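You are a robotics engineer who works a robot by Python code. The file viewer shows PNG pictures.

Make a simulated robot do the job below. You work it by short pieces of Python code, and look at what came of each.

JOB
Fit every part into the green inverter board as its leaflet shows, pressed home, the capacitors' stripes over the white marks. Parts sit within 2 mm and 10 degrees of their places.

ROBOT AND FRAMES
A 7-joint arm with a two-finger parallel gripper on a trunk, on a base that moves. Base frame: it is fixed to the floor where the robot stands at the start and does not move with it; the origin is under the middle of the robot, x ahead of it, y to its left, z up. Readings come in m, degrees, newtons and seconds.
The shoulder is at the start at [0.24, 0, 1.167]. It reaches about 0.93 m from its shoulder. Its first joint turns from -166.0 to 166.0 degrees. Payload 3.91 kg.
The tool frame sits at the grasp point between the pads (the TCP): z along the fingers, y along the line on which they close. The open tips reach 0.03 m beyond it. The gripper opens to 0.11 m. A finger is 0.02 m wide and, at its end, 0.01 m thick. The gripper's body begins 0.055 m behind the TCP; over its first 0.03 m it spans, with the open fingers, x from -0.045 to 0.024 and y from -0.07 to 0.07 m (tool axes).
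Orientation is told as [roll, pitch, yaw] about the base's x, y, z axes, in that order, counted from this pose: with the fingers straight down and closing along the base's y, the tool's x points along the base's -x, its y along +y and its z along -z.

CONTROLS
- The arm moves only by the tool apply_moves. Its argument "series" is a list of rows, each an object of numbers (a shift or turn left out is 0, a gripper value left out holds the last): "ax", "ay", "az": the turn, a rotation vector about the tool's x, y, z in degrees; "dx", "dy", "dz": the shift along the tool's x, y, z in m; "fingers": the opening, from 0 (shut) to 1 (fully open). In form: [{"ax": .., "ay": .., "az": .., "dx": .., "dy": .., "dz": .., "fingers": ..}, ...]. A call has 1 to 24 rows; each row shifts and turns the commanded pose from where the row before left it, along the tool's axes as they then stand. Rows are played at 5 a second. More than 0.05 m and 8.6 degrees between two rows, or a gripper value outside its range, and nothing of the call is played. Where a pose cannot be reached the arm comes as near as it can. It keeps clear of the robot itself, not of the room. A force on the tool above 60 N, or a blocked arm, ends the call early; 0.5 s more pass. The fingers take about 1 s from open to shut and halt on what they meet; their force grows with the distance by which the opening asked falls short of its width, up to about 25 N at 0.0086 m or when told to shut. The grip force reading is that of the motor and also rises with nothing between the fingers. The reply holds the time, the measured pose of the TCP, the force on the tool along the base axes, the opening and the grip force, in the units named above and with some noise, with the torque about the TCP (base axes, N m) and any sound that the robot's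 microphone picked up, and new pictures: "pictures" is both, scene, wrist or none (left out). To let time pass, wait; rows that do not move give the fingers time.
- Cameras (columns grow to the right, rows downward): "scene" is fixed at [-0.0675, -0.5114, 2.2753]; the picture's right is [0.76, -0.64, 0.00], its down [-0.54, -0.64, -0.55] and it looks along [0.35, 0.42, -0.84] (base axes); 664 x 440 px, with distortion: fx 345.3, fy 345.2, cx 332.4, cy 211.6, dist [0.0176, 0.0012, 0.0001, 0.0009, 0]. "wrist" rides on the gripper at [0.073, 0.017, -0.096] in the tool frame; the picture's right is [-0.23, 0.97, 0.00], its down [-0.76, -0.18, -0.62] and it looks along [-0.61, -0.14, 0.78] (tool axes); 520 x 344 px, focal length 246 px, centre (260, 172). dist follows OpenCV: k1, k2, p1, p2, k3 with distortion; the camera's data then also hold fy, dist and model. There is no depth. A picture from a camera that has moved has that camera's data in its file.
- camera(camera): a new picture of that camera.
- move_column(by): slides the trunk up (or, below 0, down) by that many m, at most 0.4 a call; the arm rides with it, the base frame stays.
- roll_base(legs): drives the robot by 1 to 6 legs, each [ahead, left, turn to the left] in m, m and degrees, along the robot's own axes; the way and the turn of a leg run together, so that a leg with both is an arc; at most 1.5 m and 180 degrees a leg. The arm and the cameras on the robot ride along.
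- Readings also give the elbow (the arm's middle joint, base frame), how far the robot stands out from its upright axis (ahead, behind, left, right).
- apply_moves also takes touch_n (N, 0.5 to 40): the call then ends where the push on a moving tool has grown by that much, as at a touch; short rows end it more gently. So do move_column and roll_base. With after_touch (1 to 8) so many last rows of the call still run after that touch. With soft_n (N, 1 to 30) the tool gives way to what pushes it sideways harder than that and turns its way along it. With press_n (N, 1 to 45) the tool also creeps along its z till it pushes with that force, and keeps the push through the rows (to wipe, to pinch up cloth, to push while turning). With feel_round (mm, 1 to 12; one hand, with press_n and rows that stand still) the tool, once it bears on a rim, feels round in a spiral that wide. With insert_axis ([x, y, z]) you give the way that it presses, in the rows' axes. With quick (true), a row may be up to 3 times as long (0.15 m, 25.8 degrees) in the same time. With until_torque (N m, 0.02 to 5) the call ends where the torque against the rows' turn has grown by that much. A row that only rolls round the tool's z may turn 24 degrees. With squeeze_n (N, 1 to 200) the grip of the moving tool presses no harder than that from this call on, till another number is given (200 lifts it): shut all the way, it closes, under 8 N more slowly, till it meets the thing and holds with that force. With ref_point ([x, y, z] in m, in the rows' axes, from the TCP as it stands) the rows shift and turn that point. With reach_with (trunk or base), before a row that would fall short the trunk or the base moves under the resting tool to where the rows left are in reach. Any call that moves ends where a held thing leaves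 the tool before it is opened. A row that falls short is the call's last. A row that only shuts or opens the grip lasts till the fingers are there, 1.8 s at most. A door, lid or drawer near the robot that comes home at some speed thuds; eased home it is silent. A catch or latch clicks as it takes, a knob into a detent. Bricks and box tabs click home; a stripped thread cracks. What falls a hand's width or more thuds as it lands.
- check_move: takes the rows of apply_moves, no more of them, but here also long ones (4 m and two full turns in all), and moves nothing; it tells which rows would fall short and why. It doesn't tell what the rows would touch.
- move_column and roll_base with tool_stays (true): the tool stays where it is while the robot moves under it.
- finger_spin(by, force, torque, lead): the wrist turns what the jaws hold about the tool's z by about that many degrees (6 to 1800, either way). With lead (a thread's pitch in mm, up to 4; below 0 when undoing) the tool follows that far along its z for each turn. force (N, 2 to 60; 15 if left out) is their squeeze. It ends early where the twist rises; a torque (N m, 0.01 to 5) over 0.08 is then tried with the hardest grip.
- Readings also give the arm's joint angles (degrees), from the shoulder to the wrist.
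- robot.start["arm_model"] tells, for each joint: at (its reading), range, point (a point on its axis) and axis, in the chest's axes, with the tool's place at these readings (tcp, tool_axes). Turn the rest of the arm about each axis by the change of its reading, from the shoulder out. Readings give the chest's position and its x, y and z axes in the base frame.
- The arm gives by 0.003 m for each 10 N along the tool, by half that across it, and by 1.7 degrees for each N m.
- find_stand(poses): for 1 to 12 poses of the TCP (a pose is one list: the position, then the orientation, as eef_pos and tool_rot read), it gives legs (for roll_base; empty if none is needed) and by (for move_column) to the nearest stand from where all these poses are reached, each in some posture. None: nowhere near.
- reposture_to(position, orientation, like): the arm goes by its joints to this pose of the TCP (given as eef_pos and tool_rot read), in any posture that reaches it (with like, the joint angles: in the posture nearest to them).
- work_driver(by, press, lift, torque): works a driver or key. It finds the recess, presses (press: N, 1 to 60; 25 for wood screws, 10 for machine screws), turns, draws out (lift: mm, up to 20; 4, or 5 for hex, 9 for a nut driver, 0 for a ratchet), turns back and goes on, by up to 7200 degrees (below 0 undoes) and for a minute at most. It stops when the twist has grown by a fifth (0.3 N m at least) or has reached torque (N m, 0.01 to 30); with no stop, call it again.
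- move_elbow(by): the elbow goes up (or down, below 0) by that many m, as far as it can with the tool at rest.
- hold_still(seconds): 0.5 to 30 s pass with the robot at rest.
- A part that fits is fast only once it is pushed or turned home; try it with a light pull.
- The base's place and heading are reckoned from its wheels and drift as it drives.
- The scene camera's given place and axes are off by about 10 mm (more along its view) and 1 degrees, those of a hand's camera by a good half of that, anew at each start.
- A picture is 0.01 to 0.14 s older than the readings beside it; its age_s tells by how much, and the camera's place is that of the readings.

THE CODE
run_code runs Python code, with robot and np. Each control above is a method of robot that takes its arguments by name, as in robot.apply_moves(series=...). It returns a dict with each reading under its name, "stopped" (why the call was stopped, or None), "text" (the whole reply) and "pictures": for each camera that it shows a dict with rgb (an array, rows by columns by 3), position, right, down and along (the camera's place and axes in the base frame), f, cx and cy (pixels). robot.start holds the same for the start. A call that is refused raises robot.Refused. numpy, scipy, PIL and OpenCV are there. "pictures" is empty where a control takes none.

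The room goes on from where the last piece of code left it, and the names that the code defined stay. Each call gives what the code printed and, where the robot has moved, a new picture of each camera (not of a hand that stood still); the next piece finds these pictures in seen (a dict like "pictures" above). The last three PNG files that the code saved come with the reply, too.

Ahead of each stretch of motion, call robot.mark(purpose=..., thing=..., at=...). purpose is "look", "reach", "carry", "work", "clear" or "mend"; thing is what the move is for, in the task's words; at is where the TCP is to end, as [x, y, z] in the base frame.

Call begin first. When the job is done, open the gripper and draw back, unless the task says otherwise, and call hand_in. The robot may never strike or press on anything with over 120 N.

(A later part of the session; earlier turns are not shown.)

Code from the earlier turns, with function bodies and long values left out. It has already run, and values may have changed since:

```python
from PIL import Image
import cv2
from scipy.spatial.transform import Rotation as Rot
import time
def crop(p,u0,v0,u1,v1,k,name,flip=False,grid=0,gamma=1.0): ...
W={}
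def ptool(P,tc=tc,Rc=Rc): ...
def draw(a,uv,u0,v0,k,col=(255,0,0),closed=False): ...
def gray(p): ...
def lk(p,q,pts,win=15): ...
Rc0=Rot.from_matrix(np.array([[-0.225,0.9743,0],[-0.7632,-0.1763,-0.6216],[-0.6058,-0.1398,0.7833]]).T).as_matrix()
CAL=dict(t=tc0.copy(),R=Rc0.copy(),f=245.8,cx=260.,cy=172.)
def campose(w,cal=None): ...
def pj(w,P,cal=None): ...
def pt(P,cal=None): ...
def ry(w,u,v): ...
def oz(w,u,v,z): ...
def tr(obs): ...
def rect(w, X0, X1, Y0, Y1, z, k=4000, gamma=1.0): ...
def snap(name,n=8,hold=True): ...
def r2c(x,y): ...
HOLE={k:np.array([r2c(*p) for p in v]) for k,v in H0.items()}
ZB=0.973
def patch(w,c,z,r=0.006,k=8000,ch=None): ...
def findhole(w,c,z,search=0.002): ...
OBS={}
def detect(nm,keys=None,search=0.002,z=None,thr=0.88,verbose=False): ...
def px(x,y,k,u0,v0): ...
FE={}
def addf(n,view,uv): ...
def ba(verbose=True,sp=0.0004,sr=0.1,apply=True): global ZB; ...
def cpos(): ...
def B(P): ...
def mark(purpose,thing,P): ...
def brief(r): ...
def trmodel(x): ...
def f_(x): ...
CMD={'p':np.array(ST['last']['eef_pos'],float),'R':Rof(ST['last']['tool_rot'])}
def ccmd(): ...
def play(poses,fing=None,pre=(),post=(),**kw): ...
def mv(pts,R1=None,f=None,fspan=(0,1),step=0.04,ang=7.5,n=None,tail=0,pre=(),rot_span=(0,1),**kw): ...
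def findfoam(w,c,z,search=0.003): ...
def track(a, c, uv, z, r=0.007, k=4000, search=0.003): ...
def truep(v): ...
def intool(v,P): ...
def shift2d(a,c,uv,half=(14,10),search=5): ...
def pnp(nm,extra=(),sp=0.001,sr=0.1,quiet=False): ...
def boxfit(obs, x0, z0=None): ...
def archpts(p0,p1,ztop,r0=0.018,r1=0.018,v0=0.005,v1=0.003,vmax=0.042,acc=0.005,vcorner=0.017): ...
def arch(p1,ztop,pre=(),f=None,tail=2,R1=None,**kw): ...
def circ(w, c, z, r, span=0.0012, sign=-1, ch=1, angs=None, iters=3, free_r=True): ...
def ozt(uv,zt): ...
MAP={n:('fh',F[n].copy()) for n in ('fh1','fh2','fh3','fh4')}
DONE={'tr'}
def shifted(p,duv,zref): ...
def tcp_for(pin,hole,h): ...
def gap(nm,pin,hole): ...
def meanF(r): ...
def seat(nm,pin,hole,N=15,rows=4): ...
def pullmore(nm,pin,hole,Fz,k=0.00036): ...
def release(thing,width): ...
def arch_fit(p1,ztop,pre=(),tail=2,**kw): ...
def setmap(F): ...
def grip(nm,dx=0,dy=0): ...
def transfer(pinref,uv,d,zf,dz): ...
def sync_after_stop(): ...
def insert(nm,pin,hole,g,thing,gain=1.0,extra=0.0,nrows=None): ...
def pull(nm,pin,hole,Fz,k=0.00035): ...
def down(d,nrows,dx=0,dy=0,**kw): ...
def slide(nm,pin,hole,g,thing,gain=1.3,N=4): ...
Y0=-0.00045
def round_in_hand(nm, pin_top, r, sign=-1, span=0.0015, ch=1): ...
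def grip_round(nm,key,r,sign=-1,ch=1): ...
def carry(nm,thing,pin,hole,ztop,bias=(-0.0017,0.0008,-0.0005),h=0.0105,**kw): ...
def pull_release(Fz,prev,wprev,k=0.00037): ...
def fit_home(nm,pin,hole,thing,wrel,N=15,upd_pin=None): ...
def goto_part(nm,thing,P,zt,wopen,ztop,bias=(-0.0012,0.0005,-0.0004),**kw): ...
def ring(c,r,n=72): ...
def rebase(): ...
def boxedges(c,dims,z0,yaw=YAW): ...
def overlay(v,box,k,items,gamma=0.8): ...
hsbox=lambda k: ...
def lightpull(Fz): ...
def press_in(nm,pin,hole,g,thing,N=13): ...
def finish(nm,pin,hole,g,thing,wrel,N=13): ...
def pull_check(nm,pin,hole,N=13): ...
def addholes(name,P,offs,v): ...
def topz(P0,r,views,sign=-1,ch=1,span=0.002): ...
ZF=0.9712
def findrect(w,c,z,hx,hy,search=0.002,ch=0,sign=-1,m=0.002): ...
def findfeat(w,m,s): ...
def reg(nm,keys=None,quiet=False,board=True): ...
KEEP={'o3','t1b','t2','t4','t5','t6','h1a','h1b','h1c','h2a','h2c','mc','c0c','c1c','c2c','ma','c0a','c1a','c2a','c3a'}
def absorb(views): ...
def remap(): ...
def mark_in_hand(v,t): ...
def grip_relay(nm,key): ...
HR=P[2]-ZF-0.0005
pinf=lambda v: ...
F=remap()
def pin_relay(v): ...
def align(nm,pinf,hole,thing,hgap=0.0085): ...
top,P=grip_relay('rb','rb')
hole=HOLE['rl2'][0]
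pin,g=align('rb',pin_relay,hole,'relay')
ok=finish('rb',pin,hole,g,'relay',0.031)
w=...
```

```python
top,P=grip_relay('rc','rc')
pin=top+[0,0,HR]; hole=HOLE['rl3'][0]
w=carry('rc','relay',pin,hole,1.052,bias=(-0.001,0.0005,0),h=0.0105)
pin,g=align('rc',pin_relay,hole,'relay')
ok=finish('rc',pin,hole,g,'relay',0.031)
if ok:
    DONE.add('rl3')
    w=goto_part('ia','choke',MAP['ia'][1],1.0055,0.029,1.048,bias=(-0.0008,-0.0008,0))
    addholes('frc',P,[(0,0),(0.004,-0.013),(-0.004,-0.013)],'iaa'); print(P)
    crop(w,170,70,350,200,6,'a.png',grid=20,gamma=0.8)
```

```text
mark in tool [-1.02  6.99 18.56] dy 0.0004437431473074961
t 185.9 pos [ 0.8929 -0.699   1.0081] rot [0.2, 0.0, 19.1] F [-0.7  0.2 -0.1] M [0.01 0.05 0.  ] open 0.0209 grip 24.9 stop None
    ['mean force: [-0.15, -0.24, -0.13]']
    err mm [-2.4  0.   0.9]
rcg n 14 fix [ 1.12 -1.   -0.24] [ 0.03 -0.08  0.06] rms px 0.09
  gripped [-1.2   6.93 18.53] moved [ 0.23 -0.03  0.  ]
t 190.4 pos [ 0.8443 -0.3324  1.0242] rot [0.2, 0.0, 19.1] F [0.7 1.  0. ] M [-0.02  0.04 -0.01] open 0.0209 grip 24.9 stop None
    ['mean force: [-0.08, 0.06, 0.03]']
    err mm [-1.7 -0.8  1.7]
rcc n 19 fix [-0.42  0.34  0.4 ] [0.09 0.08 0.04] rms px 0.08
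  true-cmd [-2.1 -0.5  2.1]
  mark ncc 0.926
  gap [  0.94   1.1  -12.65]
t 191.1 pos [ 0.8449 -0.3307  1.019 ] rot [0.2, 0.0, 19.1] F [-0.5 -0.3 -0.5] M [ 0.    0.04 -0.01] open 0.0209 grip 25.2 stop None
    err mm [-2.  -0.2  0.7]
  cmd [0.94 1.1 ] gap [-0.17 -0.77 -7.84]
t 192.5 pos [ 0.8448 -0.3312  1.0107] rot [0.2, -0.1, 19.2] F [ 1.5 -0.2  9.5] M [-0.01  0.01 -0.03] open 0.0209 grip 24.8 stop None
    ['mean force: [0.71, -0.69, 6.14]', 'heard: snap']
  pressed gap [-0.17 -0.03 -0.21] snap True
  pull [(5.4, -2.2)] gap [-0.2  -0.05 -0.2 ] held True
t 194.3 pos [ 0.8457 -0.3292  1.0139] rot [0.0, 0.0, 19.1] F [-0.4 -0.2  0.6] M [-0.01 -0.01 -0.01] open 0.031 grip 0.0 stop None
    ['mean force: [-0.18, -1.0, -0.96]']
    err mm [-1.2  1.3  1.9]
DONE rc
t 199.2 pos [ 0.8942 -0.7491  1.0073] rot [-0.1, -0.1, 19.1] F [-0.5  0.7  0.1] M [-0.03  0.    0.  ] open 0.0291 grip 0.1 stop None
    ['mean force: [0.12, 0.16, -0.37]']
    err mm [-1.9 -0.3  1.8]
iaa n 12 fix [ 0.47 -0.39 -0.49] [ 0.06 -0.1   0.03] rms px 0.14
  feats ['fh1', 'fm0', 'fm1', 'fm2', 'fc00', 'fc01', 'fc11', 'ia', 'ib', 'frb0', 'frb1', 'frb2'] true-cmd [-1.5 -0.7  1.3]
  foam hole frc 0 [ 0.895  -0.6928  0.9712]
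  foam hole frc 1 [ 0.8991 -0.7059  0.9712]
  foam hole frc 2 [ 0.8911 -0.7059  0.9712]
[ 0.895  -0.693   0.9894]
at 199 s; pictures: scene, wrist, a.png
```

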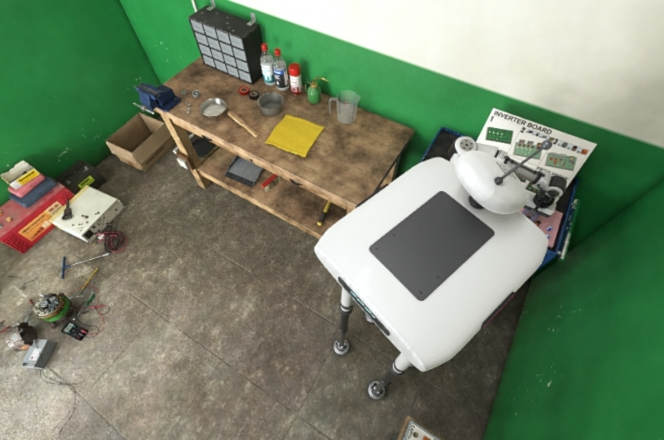

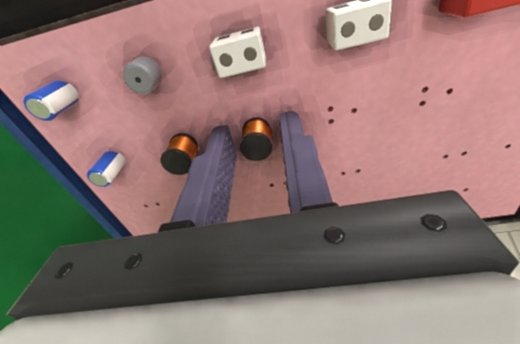

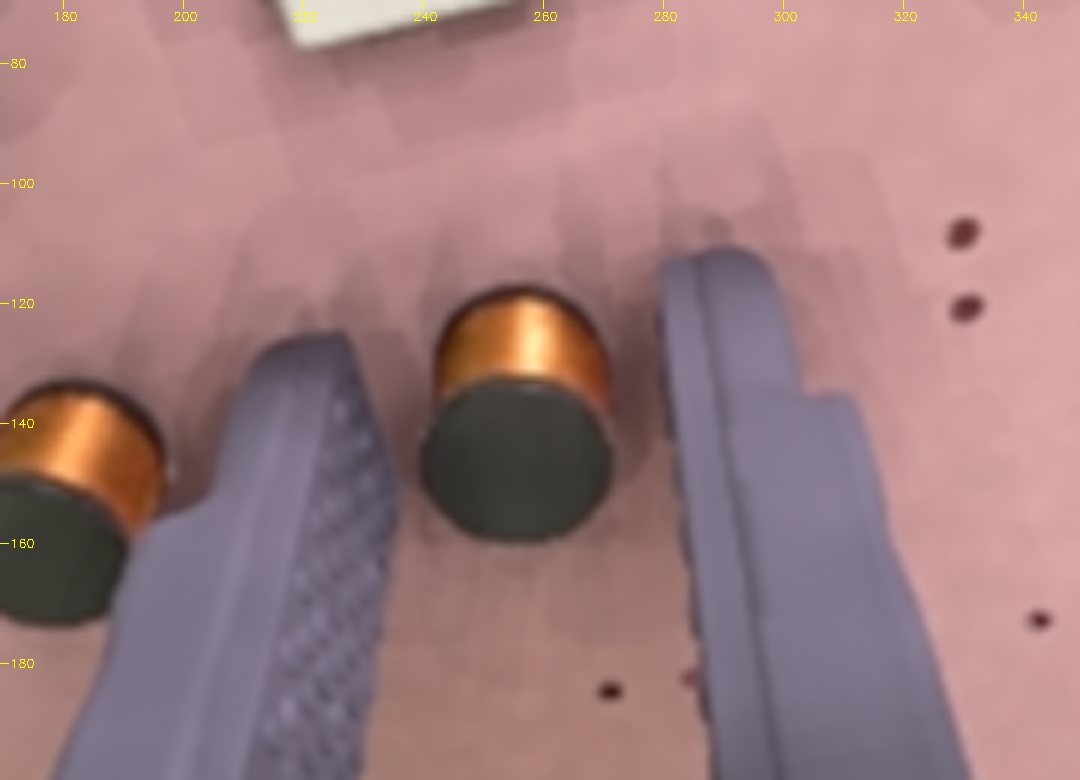

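```python
top,P=grip_round('ia','ia',0.0089,sign=1,ch=0); HI=P[2]-ZF-0.0005
pin=top+[0,0,HI]; hole=HOLE['in1'].mean(0)
w=carry('ia','choke',pin,hole,1.05,bias=(-0.0012,0.0005,0.001),h=0.0105)
print([shift2d('iag','iac',uv,h_,3).round(2) for uv,h_ in [((256,128),(9,8)),((255,140),(10,12))]], gap('iac',pin,hole)*1e3)
out=[]
for v in ('iag','iac'):
    a=crop(W[v],222,95,292,175,10,None,grid=10,gamma=0.7)
    draw(a,pt(ring(top,0.0089)),222,95,10); draw(a,pt(ring(pin,0.0089)),222,95,10); out.append(a)
Image.fromarray(np.hstack(out)).save('a.png')
Image.fromarray(np.vstack([crop(W['iaa'],10,0,400,125,4,None,grid=20),crop(W['rca'],10,0,400,125,4,None,grid=20),crop(W['rba'],10,0,400,125,4,None,grid=20)])).save('b.png')
```

```text
top in tool [-0.57 -0.51 16.17] r 8.84
t 200.2 pos [ 0.8942 -0.7491  1.0073] rot [-0.1, -0.1, 19.1] F [0.7 0.1 0. ] M [0.02 0.02 0.04] open 0.0167 grip 24.0 stop None
    ['mean force: [0.12, -0.05, -0.22]']
    err mm [-1.9 -0.3  1.8]
iag n 13 fix [ 0.53 -0.32 -0.47] [ 0.02 -0.14  0.01] rms px 0.17
  gripped: top [-0.14 -0.06 16.19] r 9.19 moved [-0.4   0.53  0.  ]
t 204.7 pos [ 0.889  -0.3779  1.0218] rot [0.2, 0.0, 19.2] F [-0.3  0.2  0.1] M [-0.   -0.01  0.  ] open 0.0167 grip 24.8 stop None
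    ['mean force: [-0.27, -0.1, -0.15]']
    err mm [-1.5 -0.6  1.6]
iac n 17 fix [-0.14 -0.4   0.03] [0.18 0.08 0.03] rms px 0.09
  true-cmd [-1.6 -1.   1.6]
[array([0.01, 0.06]), array([0.02, 0.11])] [  0.2041   1.2389 -11.1179]
at 205 s; pictures: scene, wrist, a.png, b.png
```

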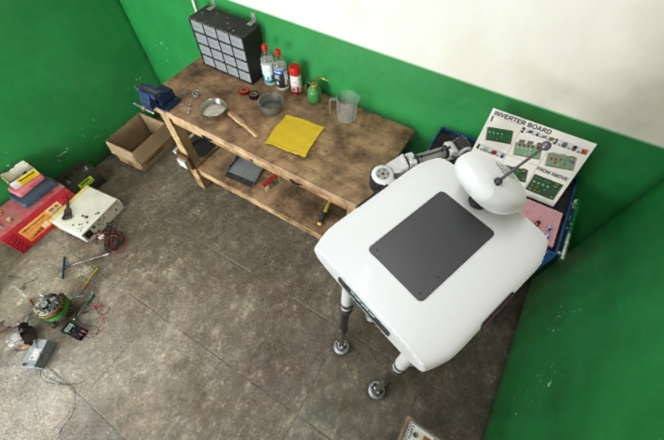

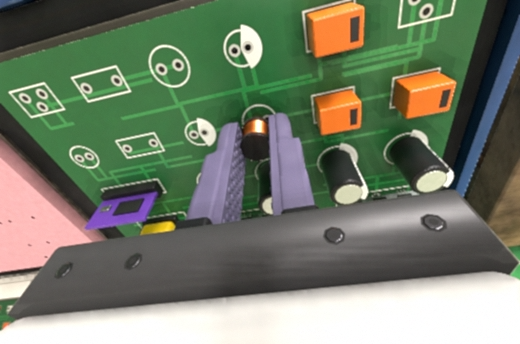

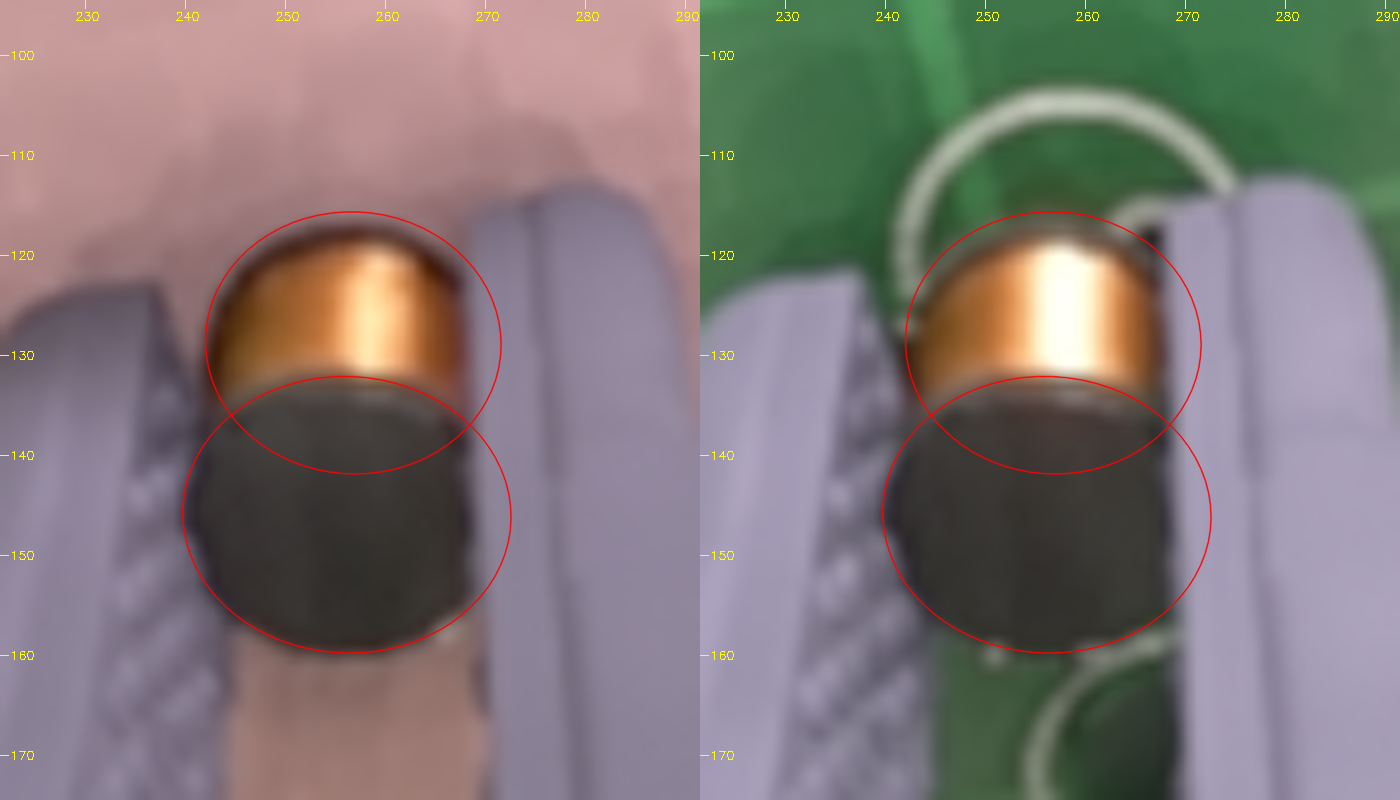

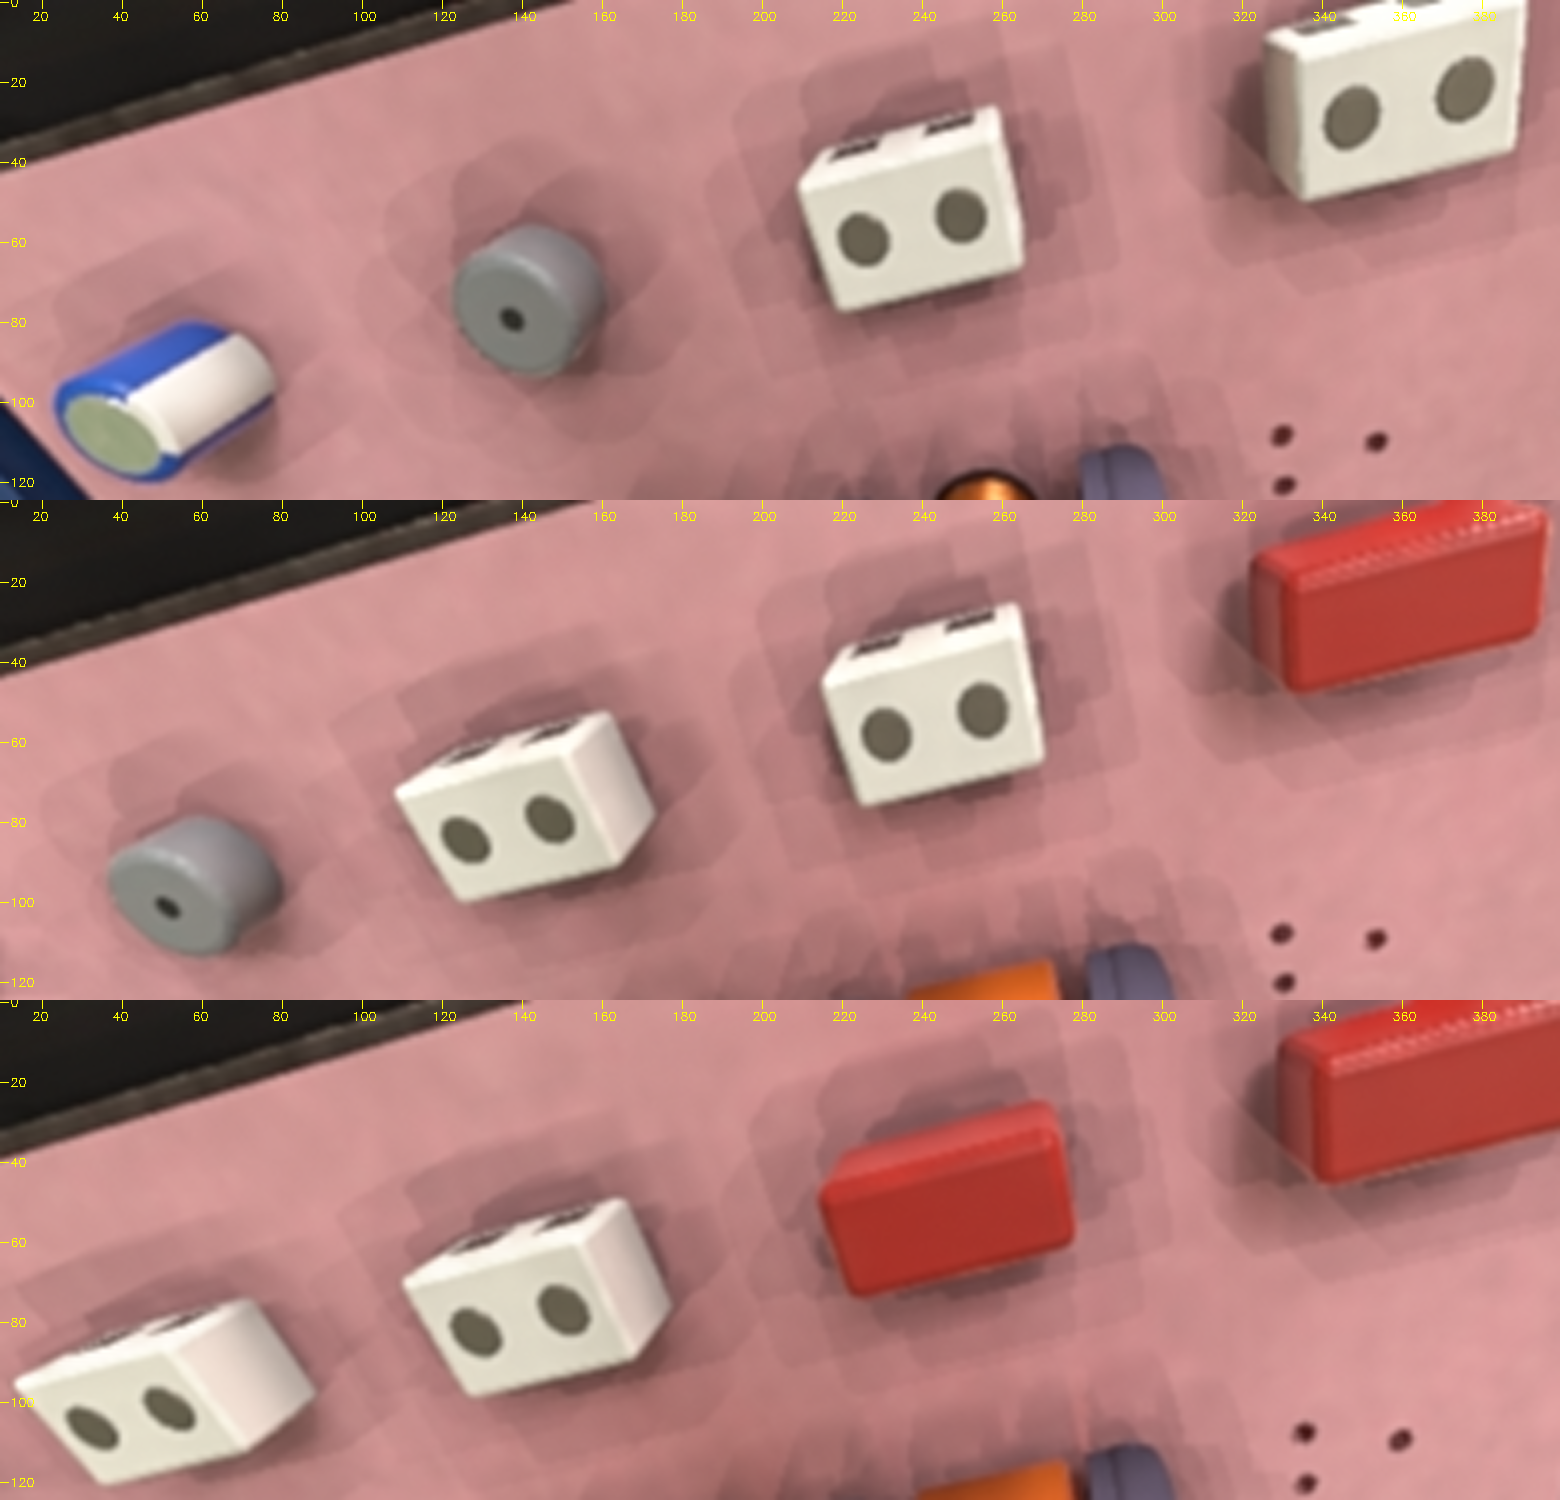

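```python
def seed3(obs): return tr([(W[v],*px(x,y-500*i,4,10,0)) for v,i,x,y in obs])[0]
for n,obs,r_ in [('sA0',[('iaa',0,1465,90),('rca',1,983,710),('rba',2,563,1310)],0.0027),('sA1',[('iaa',0,1352,118),('rca',1,886,735),('rba',2,476,1333)],0.0027),
                 ('sB0',[('iaa',0,961,215),('rca',1,549,819),('rba',2,170,1409)],0.0027),('sB1',[('iaa',0,863,240),('rca',1,465,840),('rba',2,92,1429)],0.0027),
                 ('bzh',[('iaa',0,512,319),('rca',1,167,907)],0.0013)]:
    P0=seed3(obs); q=topz(P0,r_,['iaa','rca','rba','raa'],sign=1,ch=0,span=0.001); c=circ(W['iaa'],q[0],q[0][2],r_,sign=1,ch=0,span=0.0008); print(n,q,c[1])
    MAP[n]=('disc0',q[0],c[1],1)
c=circ(W['iaa'],oz(W['iaa'],*px(114,433,4,10,0),0.9921),0.9921,0.0052,ch=0,span=0.002,iters=4); print('bb',c); MAP['bb']=('disc0',c[0],0.0052,-1)
def inhand_by_shift(nm,tA,uv,half,zf):
    d=shift2d(nm+'a',nm+'g',uv,half,7); dz=truep(nm+'g')[2]-truep(nm+'a')[2]
    t=transfer(tA,uv,d,zf,dz); print('  shift',d.round(2),'dz',round(dz*1e3,2),'->',(t*1e3).round(2)); return t
cA=circ(W['iaa'],P,P[2],0.0089,sign=1,ch=0); tA=intool('iaa',cA[0])
top=inhand_by_shift('ia',tA,(255,130),(9,10),0.022); pin=top+[0,0,HI]
pin,g=align('ia',lambda v:pin,hole,'choke')
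ok=finish('ia',pin,hole,g,'choke',0.027)
if ok:
    DONE.add('in1')
    w=goto_part('ib','choke',MAP['ib'][1],1.0055,0.028,1.048,bias=(-0.0012,-0.0008,0.001))
    addholes('fia',P,[(0,0.005),(0,-0.005)],'iba'); print(P)
```

```text
sA0 (array([ 0.849 , -0.6898,  0.9882]), array([0.14, 0.22, 0.2 , 0.03])) 0.0028421377478512477
sA1 (array([ 0.849 , -0.7008,  0.9882]), array([0.14, 0.17, 0.25, 0.07])) 0.002828854751803317
sB0 (array([ 0.8493, -0.7418,  0.988 ]), array([0.11, 0.13, 0.14])) 0.0027891776638486365
sB1 (array([ 0.8494, -0.7528,  0.988 ]), array([0.13, 0.09, 0.16])) 0.0028062232677212124
bzh (array([ 0.8497, -0.7975,  0.9838]), array([0.11, 0.1 ])) 0.0013387686727536646
bb (array([ 0.8498, -0.8473,  0.9921]), np.float64(0.005100018808231115), np.float64(0.05642695831050695), np.int64(36))
  shift [ 0.52 -0.29] dz 0.02 -> [-0.47 -0.2  16.19]
  gap [ -0.12   1.38 -11.11]
t 205.6 pos [ 0.8895 -0.3772  1.0185] rot [0.2, 0.0, 19.2] F [ 0.2  0.  -0.3] M [0.02 0.03 0.02] open 0.0167 grip 24.7 stop None
    err mm [-0.9 -1.3  0.9]
  cmd [-0.12  1.38] gap [-0.57 -0.49 -8.22]
t 207.0 pos [ 0.89   -0.3762  1.0111] rot [0.1, 0.0, 19.2] F [-2.1 -1.4 12.9] M [-0.05  0.05  0.01] open 0.0167 grip 25.4 stop None
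    ['mean force: [-0.87, -0.7, 7.57]', 'heard: snap']
  pressed gap [-0.07 -0.19 -0.24] snap True
  pull [(5.4, 0.22), (1.4, -4.05)] gap [-0.06 -0.19 -0.26] held True
t 209.8 pos [ 0.89   -0.3762  1.0111] rot [0.1, 0.0, 19.2] F [ 0.2 -0.4  0.2] M [ 0.01 -0.   -0.01] open 0.0268 grip 0.0 stop None
    ['mean force: [-0.01, 0.17, 0.05]']
    err mm [-0.3 -0.2 -1.7]
DONE ia
t 214.7 pos [ 0.8953 -0.7953  1.0055] rot [0.1, -0.1, 19.1] F [ 0.3 -0.2  0. ] M [ 0.03  0.01 -0.01] open 0.0278 grip 0.0 stop None
    ['mean force: [0.48, -0.26, -0.18]']
    err mm [-1.5  0.6  1. ]
iba n 17 fix [-0.5  -0.79 -1.34] [ 0.15 -0.03  0.13] rms px 0.16
  feats ['fh2', 'fh4', 'fc00', 'fc01', 'fc10', 'fc11', 'ib', 'ba', 'fc20', 'fc21', 'frc0', 'frc1', 'frc2', 'sB0', 'sB1', 'bzh', 'bb'] true-cmd [-2.  -0.1 -0.3]
  foam hole fia 0 [ 0.8952 -0.7449  0.9712]
  foam hole fia 1 [ 0.8953 -0.7548  0.9712]
[ 0.8953 -0.7501  0.9906]
at 215 s; pictures: scene, wrist
```

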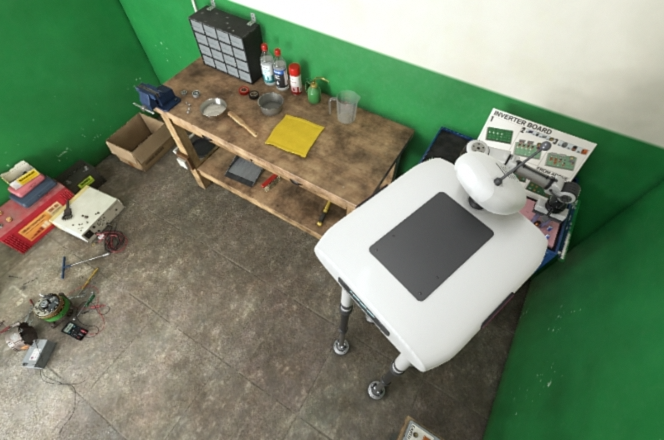

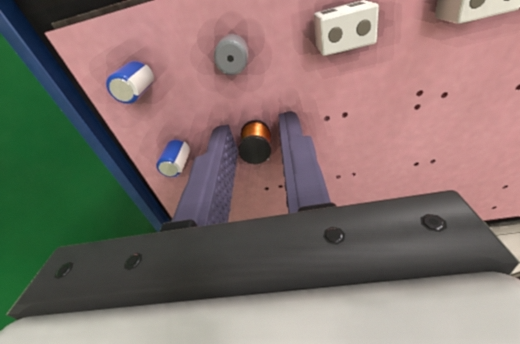

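```python
def grip_by_shift(nm,key,tA,uv,half,zf,yoff=0.0):
    P=MAP.pop(key)[1] if key in MAP else None; dy=tA[1]-yoff-Y0; print('  in tool',(tA*1e3).round(2),'dy',round(dy*1e3,2))
    grip(nm+'g',dy=(dy-0.0004*np.sign(dy)) if abs(dy)>0.0008 else 0)
    return inhand_by_shift(nm,tA,uv,half,zf),P
m=MAP['ib']; cA=circ(W['iba'],m[1],m[1][2],0.0089,sign=1,ch=0); tA=intool('iba',cA[0])
uv=pt(tA+[0.006,0,0.006])[0]; print(uv)
top,P=grip_by_shift('ib','ib',tA,uv,(9,10),tA[2]+0.006); pin=top+[0,0,HI]; hole=HOLE['in2'].mean(0)
w=carry('ib','choke',pin,hole,1.05,bias=(-0.0015,0.0003,0.0005),h=0.0105)
print('slip',shift2d('ibg','ibc',uv,(9,10),3))
pin,g=align('ib',lambda v:pin,hole,'choke')
ok=finish('ib',pin,hole,g,'choke',0.027)
if ok:
    DONE.add('in2')
    w=goto_part('bz','buzzer',MAP['bzh'][1],1.0048,0.026,1.048,bias=(-0.0015,-0.0004,0))
    addholes('fib',P,[(0,0.005),(0,-0.005)],'bza'); print(P)
    crop(w,170,70,350,200,6,'a.png',grid=20,gamma=0.8)
```

```text
[251.8431 135.3572]
  in tool [-0.78 -1.26 13.59] dy -0.81
t 215.6 pos [ 0.8954 -0.7953  1.0056] rot [0.1, -0.1, 19.1] F [0.1 0.1 0. ] M [-0.02  0.01 -0.01] open 0.0168 grip 24.6 stop None
    err mm [-1.4  1.   1.1]
ibg n 17 fix [-0.59 -0.82 -1.3 ] [ 0.16 -0.    0.12] rms px 0.13
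  shift [ 1.49 -0.43] dz 0.13 -> [-0.77 -0.43 13.73]
t 220.3 pos [ 0.847  -0.4192  1.0168] rot [0.1, -0.1, 19.1] F [-0.6  0.2  0.2] M [ 0.01  0.01 -0.01] open 0.0167 grip 24.8 stop None
    ['mean force: [0.02, 0.7, -0.23]']
    err mm [-0.4 -1.2 -1.5]
ibc n 15 fix [-0.09  0.52 -0.16] [0.07 0.01 0.1 ] rms px 0.09
  true-cmd [-0.5 -0.7 -1.6]
slip [-0.3148  0.1947]
  gap [-1.3   0.85 -8.38]
t 221.0 pos [ 0.8464 -0.4175  1.0171] rot [0.1, -0.1, 19.1] F [-0.5  0.1 -0.6] M [-0.03  0.01 -0.01] open 0.0167 grip 24.8 stop None
    ['mean force: [0.22, -0.2, -0.27]']
    err mm [ 0.4 -0.2 -1.2]
  cmd [-1.3   0.85] gap [-0.27 -0.88 -8.35]
t 222.4 pos [ 0.8456 -0.4179  1.0082] rot [0.0, -0.2, 19.1] F [-0.7 -0.1 13.6] M [-0.03  0.1   0.01] open 0.0167 grip 24.9 stop None
    ['mean force: [0.22, -0.66, 7.16]', 'heard: snap']
  pressed gap [-0.12  0.09 -0.22] snap True
  pull [(5.4, -4.74)] gap [-0.12  0.07 -0.23] held True
t 224.5 pos [ 0.8456 -0.4179  1.0082] rot [0.1, -0.1, 19.1] F [ 0.3 -0.3  0.7] M [ 0.02 -0.02  0.  ] open 0.0264 grip 0.1 stop None
    ['mean force: [0.36, 0.06, -0.28]']
    err mm [-0.4 -0.7 -1.9]
DONE ib
t 229.3 pos [ 0.8517 -0.7958  1.0037] rot [0.1, -0.1, 19.1] F [ 0.4 -0.1  1.9] M [-0.03  0.    0.01] open 0.0264 grip 0.1 stop None
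    ['mean force: [0.79, 0.75, 2.26]']
    err mm [ 0.6  0.9 -1.1]
bza n 14 fix [-0.63 -0.41  0.37] [-0.03 -0.1   0.11] rms px 0.11
  feats ['fm2', 'frb1', 'frb2', 'frc0', 'frc1', 'frc2', 'sA0', 'sA1', 'sB0', 'sB1', 'bzh', 'bb', 'fia0', 'fia1'] true-cmd [-0.1  0.5 -0.7]
  foam hole fib 0 [ 0.8955 -0.7919  0.9712]
  foam hole fib 1 [ 0.8957 -0.8019  0.9712]
[ 0.8956 -0.7972  0.9906]
at 229 s; pictures: scene, wrist, a.png
```

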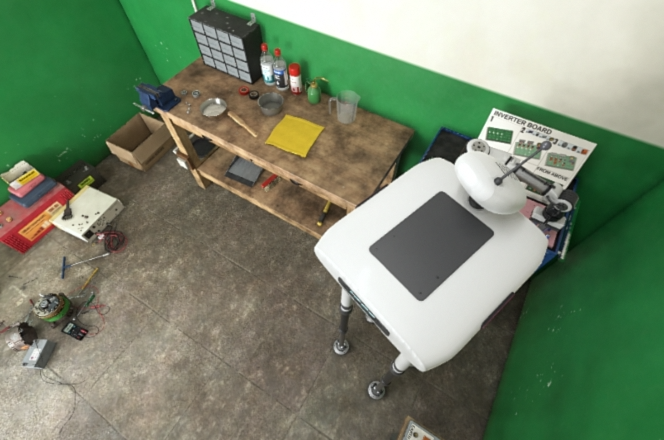

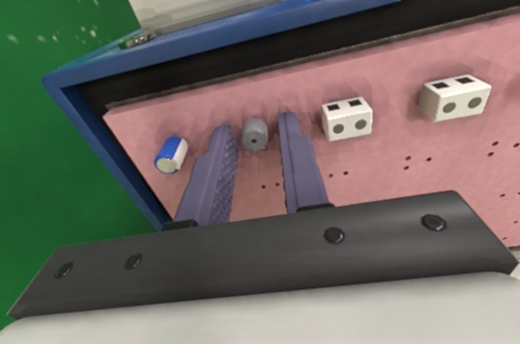

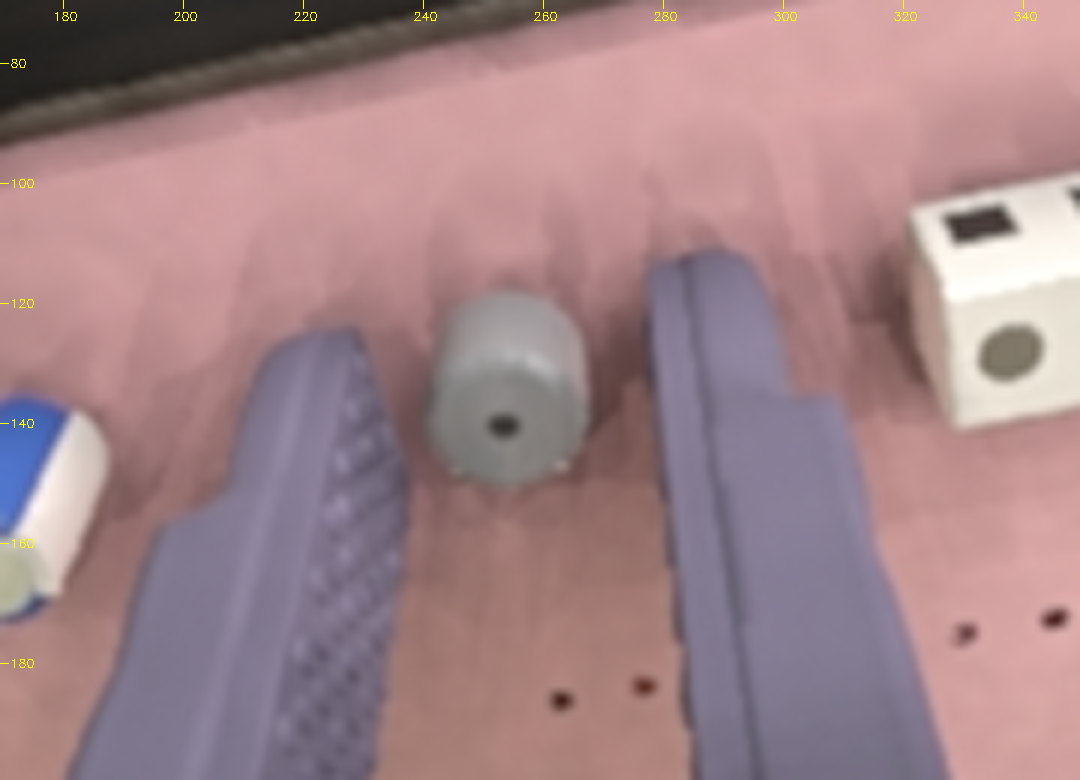

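```python
def grip(nm,dx=0,dy=0,dz=0):
    if abs(dx)+abs(dy)+abs(dz)>1e-6:
        r=play([(CMD['p']+B([dx,dy,dz]),CMD['R'])],post=[{'fingers':0.0}])
    else: r=play([],pre=[{'fingers':0.0}])
    snap(nm,hold=False,n=6); reg(nm); return r
m=MAP.pop('bzh'); P=m[1]; cA=circ(W['bza'],P,P[2],m[2],sign=1,ch=0,span=0.0008); tA=intool('bza',cA[0]); dy=tA[1]-Y0; print(tA*1e3,dy)
grip('bzg',dy=(dy-0.0004*np.sign(dy)) if abs(dy)>0.0008 else 0,dz=0.0022)
c=circ(W['bzg'],P,P[2],m[2],sign=1,ch=0,span=0.001); top=intool('bzg',c[0]); print(top*1e3,(c[0]-P)*1e3,c[1:])
HZ=P[2]-ZF-0.0005; pin=top+[0,0,HZ]; hole=HOLE['bz'].mean(0)
w=carry('bz','buzzer',pin,hole,1.052,bias=(-0.0005,0.0005,-0.0008),h=0.0105)
t=round_in_hand('bzc',top,m[2],sign=1,ch=0,span=0.0008); print(t[0]*1e3,t[1:]); pin=t[0]+[0,0,HZ]
print(gap('bzc',pin,hole)*1e3, OBS['bzc'].keys())
crop(w,100,0,490,220,4,'a.png',grid=20,gamma=0.8)
```

```text
[ 1.4695 -1.2778 20.2374] -0.0008277563202648577
t 230.1 pos [ 0.8505 -0.7966  1.0046] rot [0.0, -0.1, 19.1] F [ 0.6 -1.5 -0.4] M [ 0.02  0.03 -0.01] open 0.0138 grip 24.6 stop None
    err mm [-0.6  0.6 -2.4]
bzg n 14 fix [ 1.   -0.52  0.7 ] [ 0.03 -0.1   0.12] rms px 0.18
[ 1.6812 -0.4702 21.4722] [ 0.2669 -0.0049  0.    ] (np.float64(0.0012767702582816853), np.float64(0.025333773153889214), np.int64(60))
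t 234.4 pos [ 0.8915 -0.5046  1.0215] rot [0.0, -0.1, 19.1] F [-0.2 -0.  -0.4] M [-0.    0.02  0.  ] open 0.0138 grip 25.3 stop None
    ['mean force: [-0.34, 0.17, 0.02]']
    err mm [-0.8  0.4  1. ]
bzc n 23 fix [ 0.6   0.35 -0.19] [ 0.08 -0.09  0.13] rms px 0.14
  true-cmd [-0.2  0.8  0.8]
[ 1.5885 -0.4633 21.4725] (np.float64(0.0013196186132330022), np.float64(0.018078251276327367), np.int64(60))
[ -0.7728  -0.3071 -12.1261] dict_keys([('bl1', 0), ('bl1', 1), ('rd1', 0), ('rd1', 1), ('rd2', 0), ('rd2', 1), ('te2', 0), ('te2', 1), ('te2', 2)])
at 234 s; pictures: scene, wrist, a.png
```

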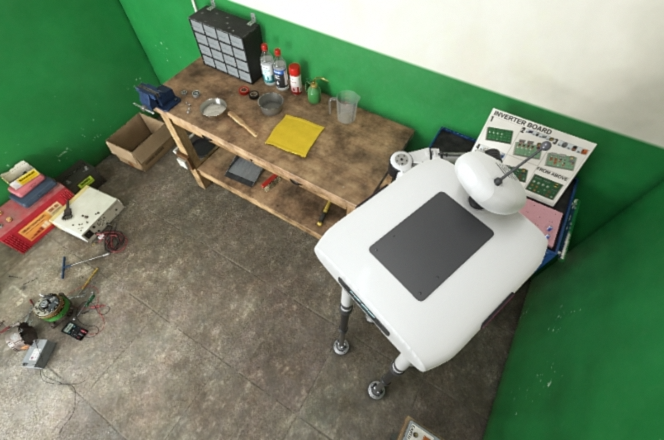

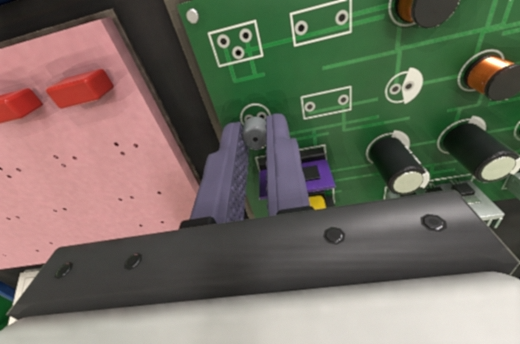

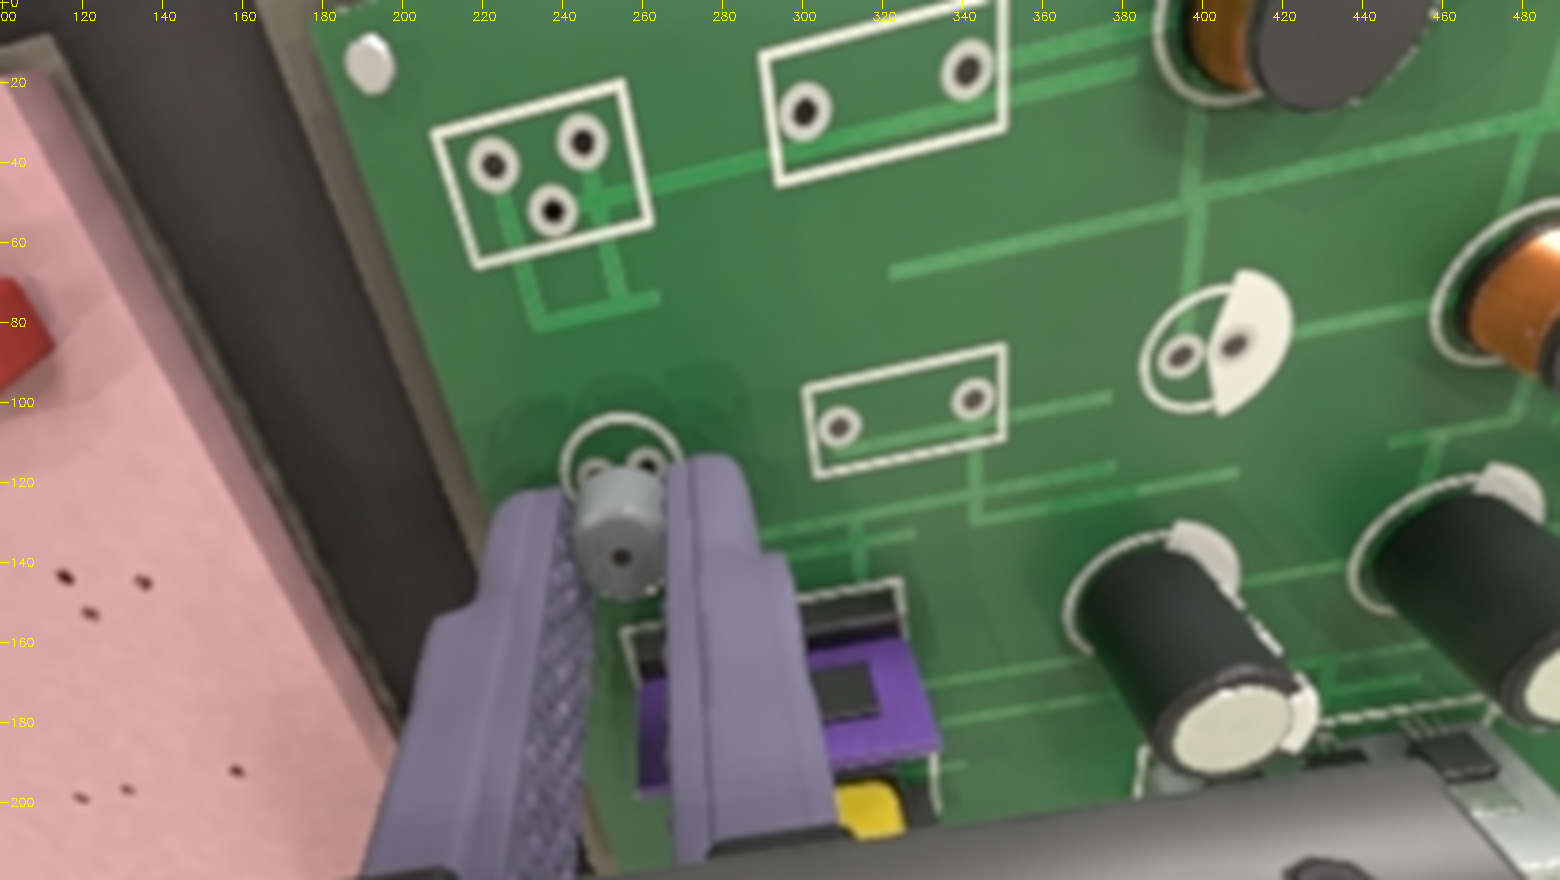

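```python
for v in ('iac','bzc','rcc','iaa','rca','rba','iba','bza'): absorb([v])
F=remap()
def findtex(w,m,s):
    k=4000; a,g=patch(w,m[1],m[1][2],r=0.0045+s,k=k,ch=1)
    if a is None: return None
    cc=cv2.matchTemplate(a,m[2],cv2.TM_CCOEFF_NORMED); i,j=np.unravel_index(cc.argmax(),cc.shape)
    if i in(0,cc.shape[0]-1) or j in(0,cc.shape[1]-1): return None
    di=0.5*(cc[i-1,j]-cc[i+1,j])/(cc[i-1,j]-2*cc[i,j]+cc[i+1,j]); dj=0.5*(cc[i,j-1]-cc[i,j+1])/(cc[i,j-1]-2*cc[i,j]+cc[i,j+1])
    d=(np.array([i+di,j+dj])-(cc.shape[0]-1)/2)/k; P=m[1]+np.r_[d,0]
    return P,pj(w,P)[0],cc.max()
out=[]
for v,Y0_,Y1_ in [('rac',-0.385,-0.26),('iac',-0.47,-0.35),('bzc',-0.53,-0.41)]:
    out.append(rect(W[v],0.82,0.885,Y0_,Y1_,ZB,k=8000)[:, :950])
Image.fromarray(np.vstack(out)).save('a.png')
crop(W['raa'],90,15,280,110,8,'b.png',grid=10)
crop(W['bzc'],0,55,125,130,10,'c.png',grid=10)
```

```text
remap 0.97563 [ 70.54  19.2  -96.05] [ 0.65 -0.33 -0.02] 21s
at 234 s; pictures: a.png, b.png, c.png
```

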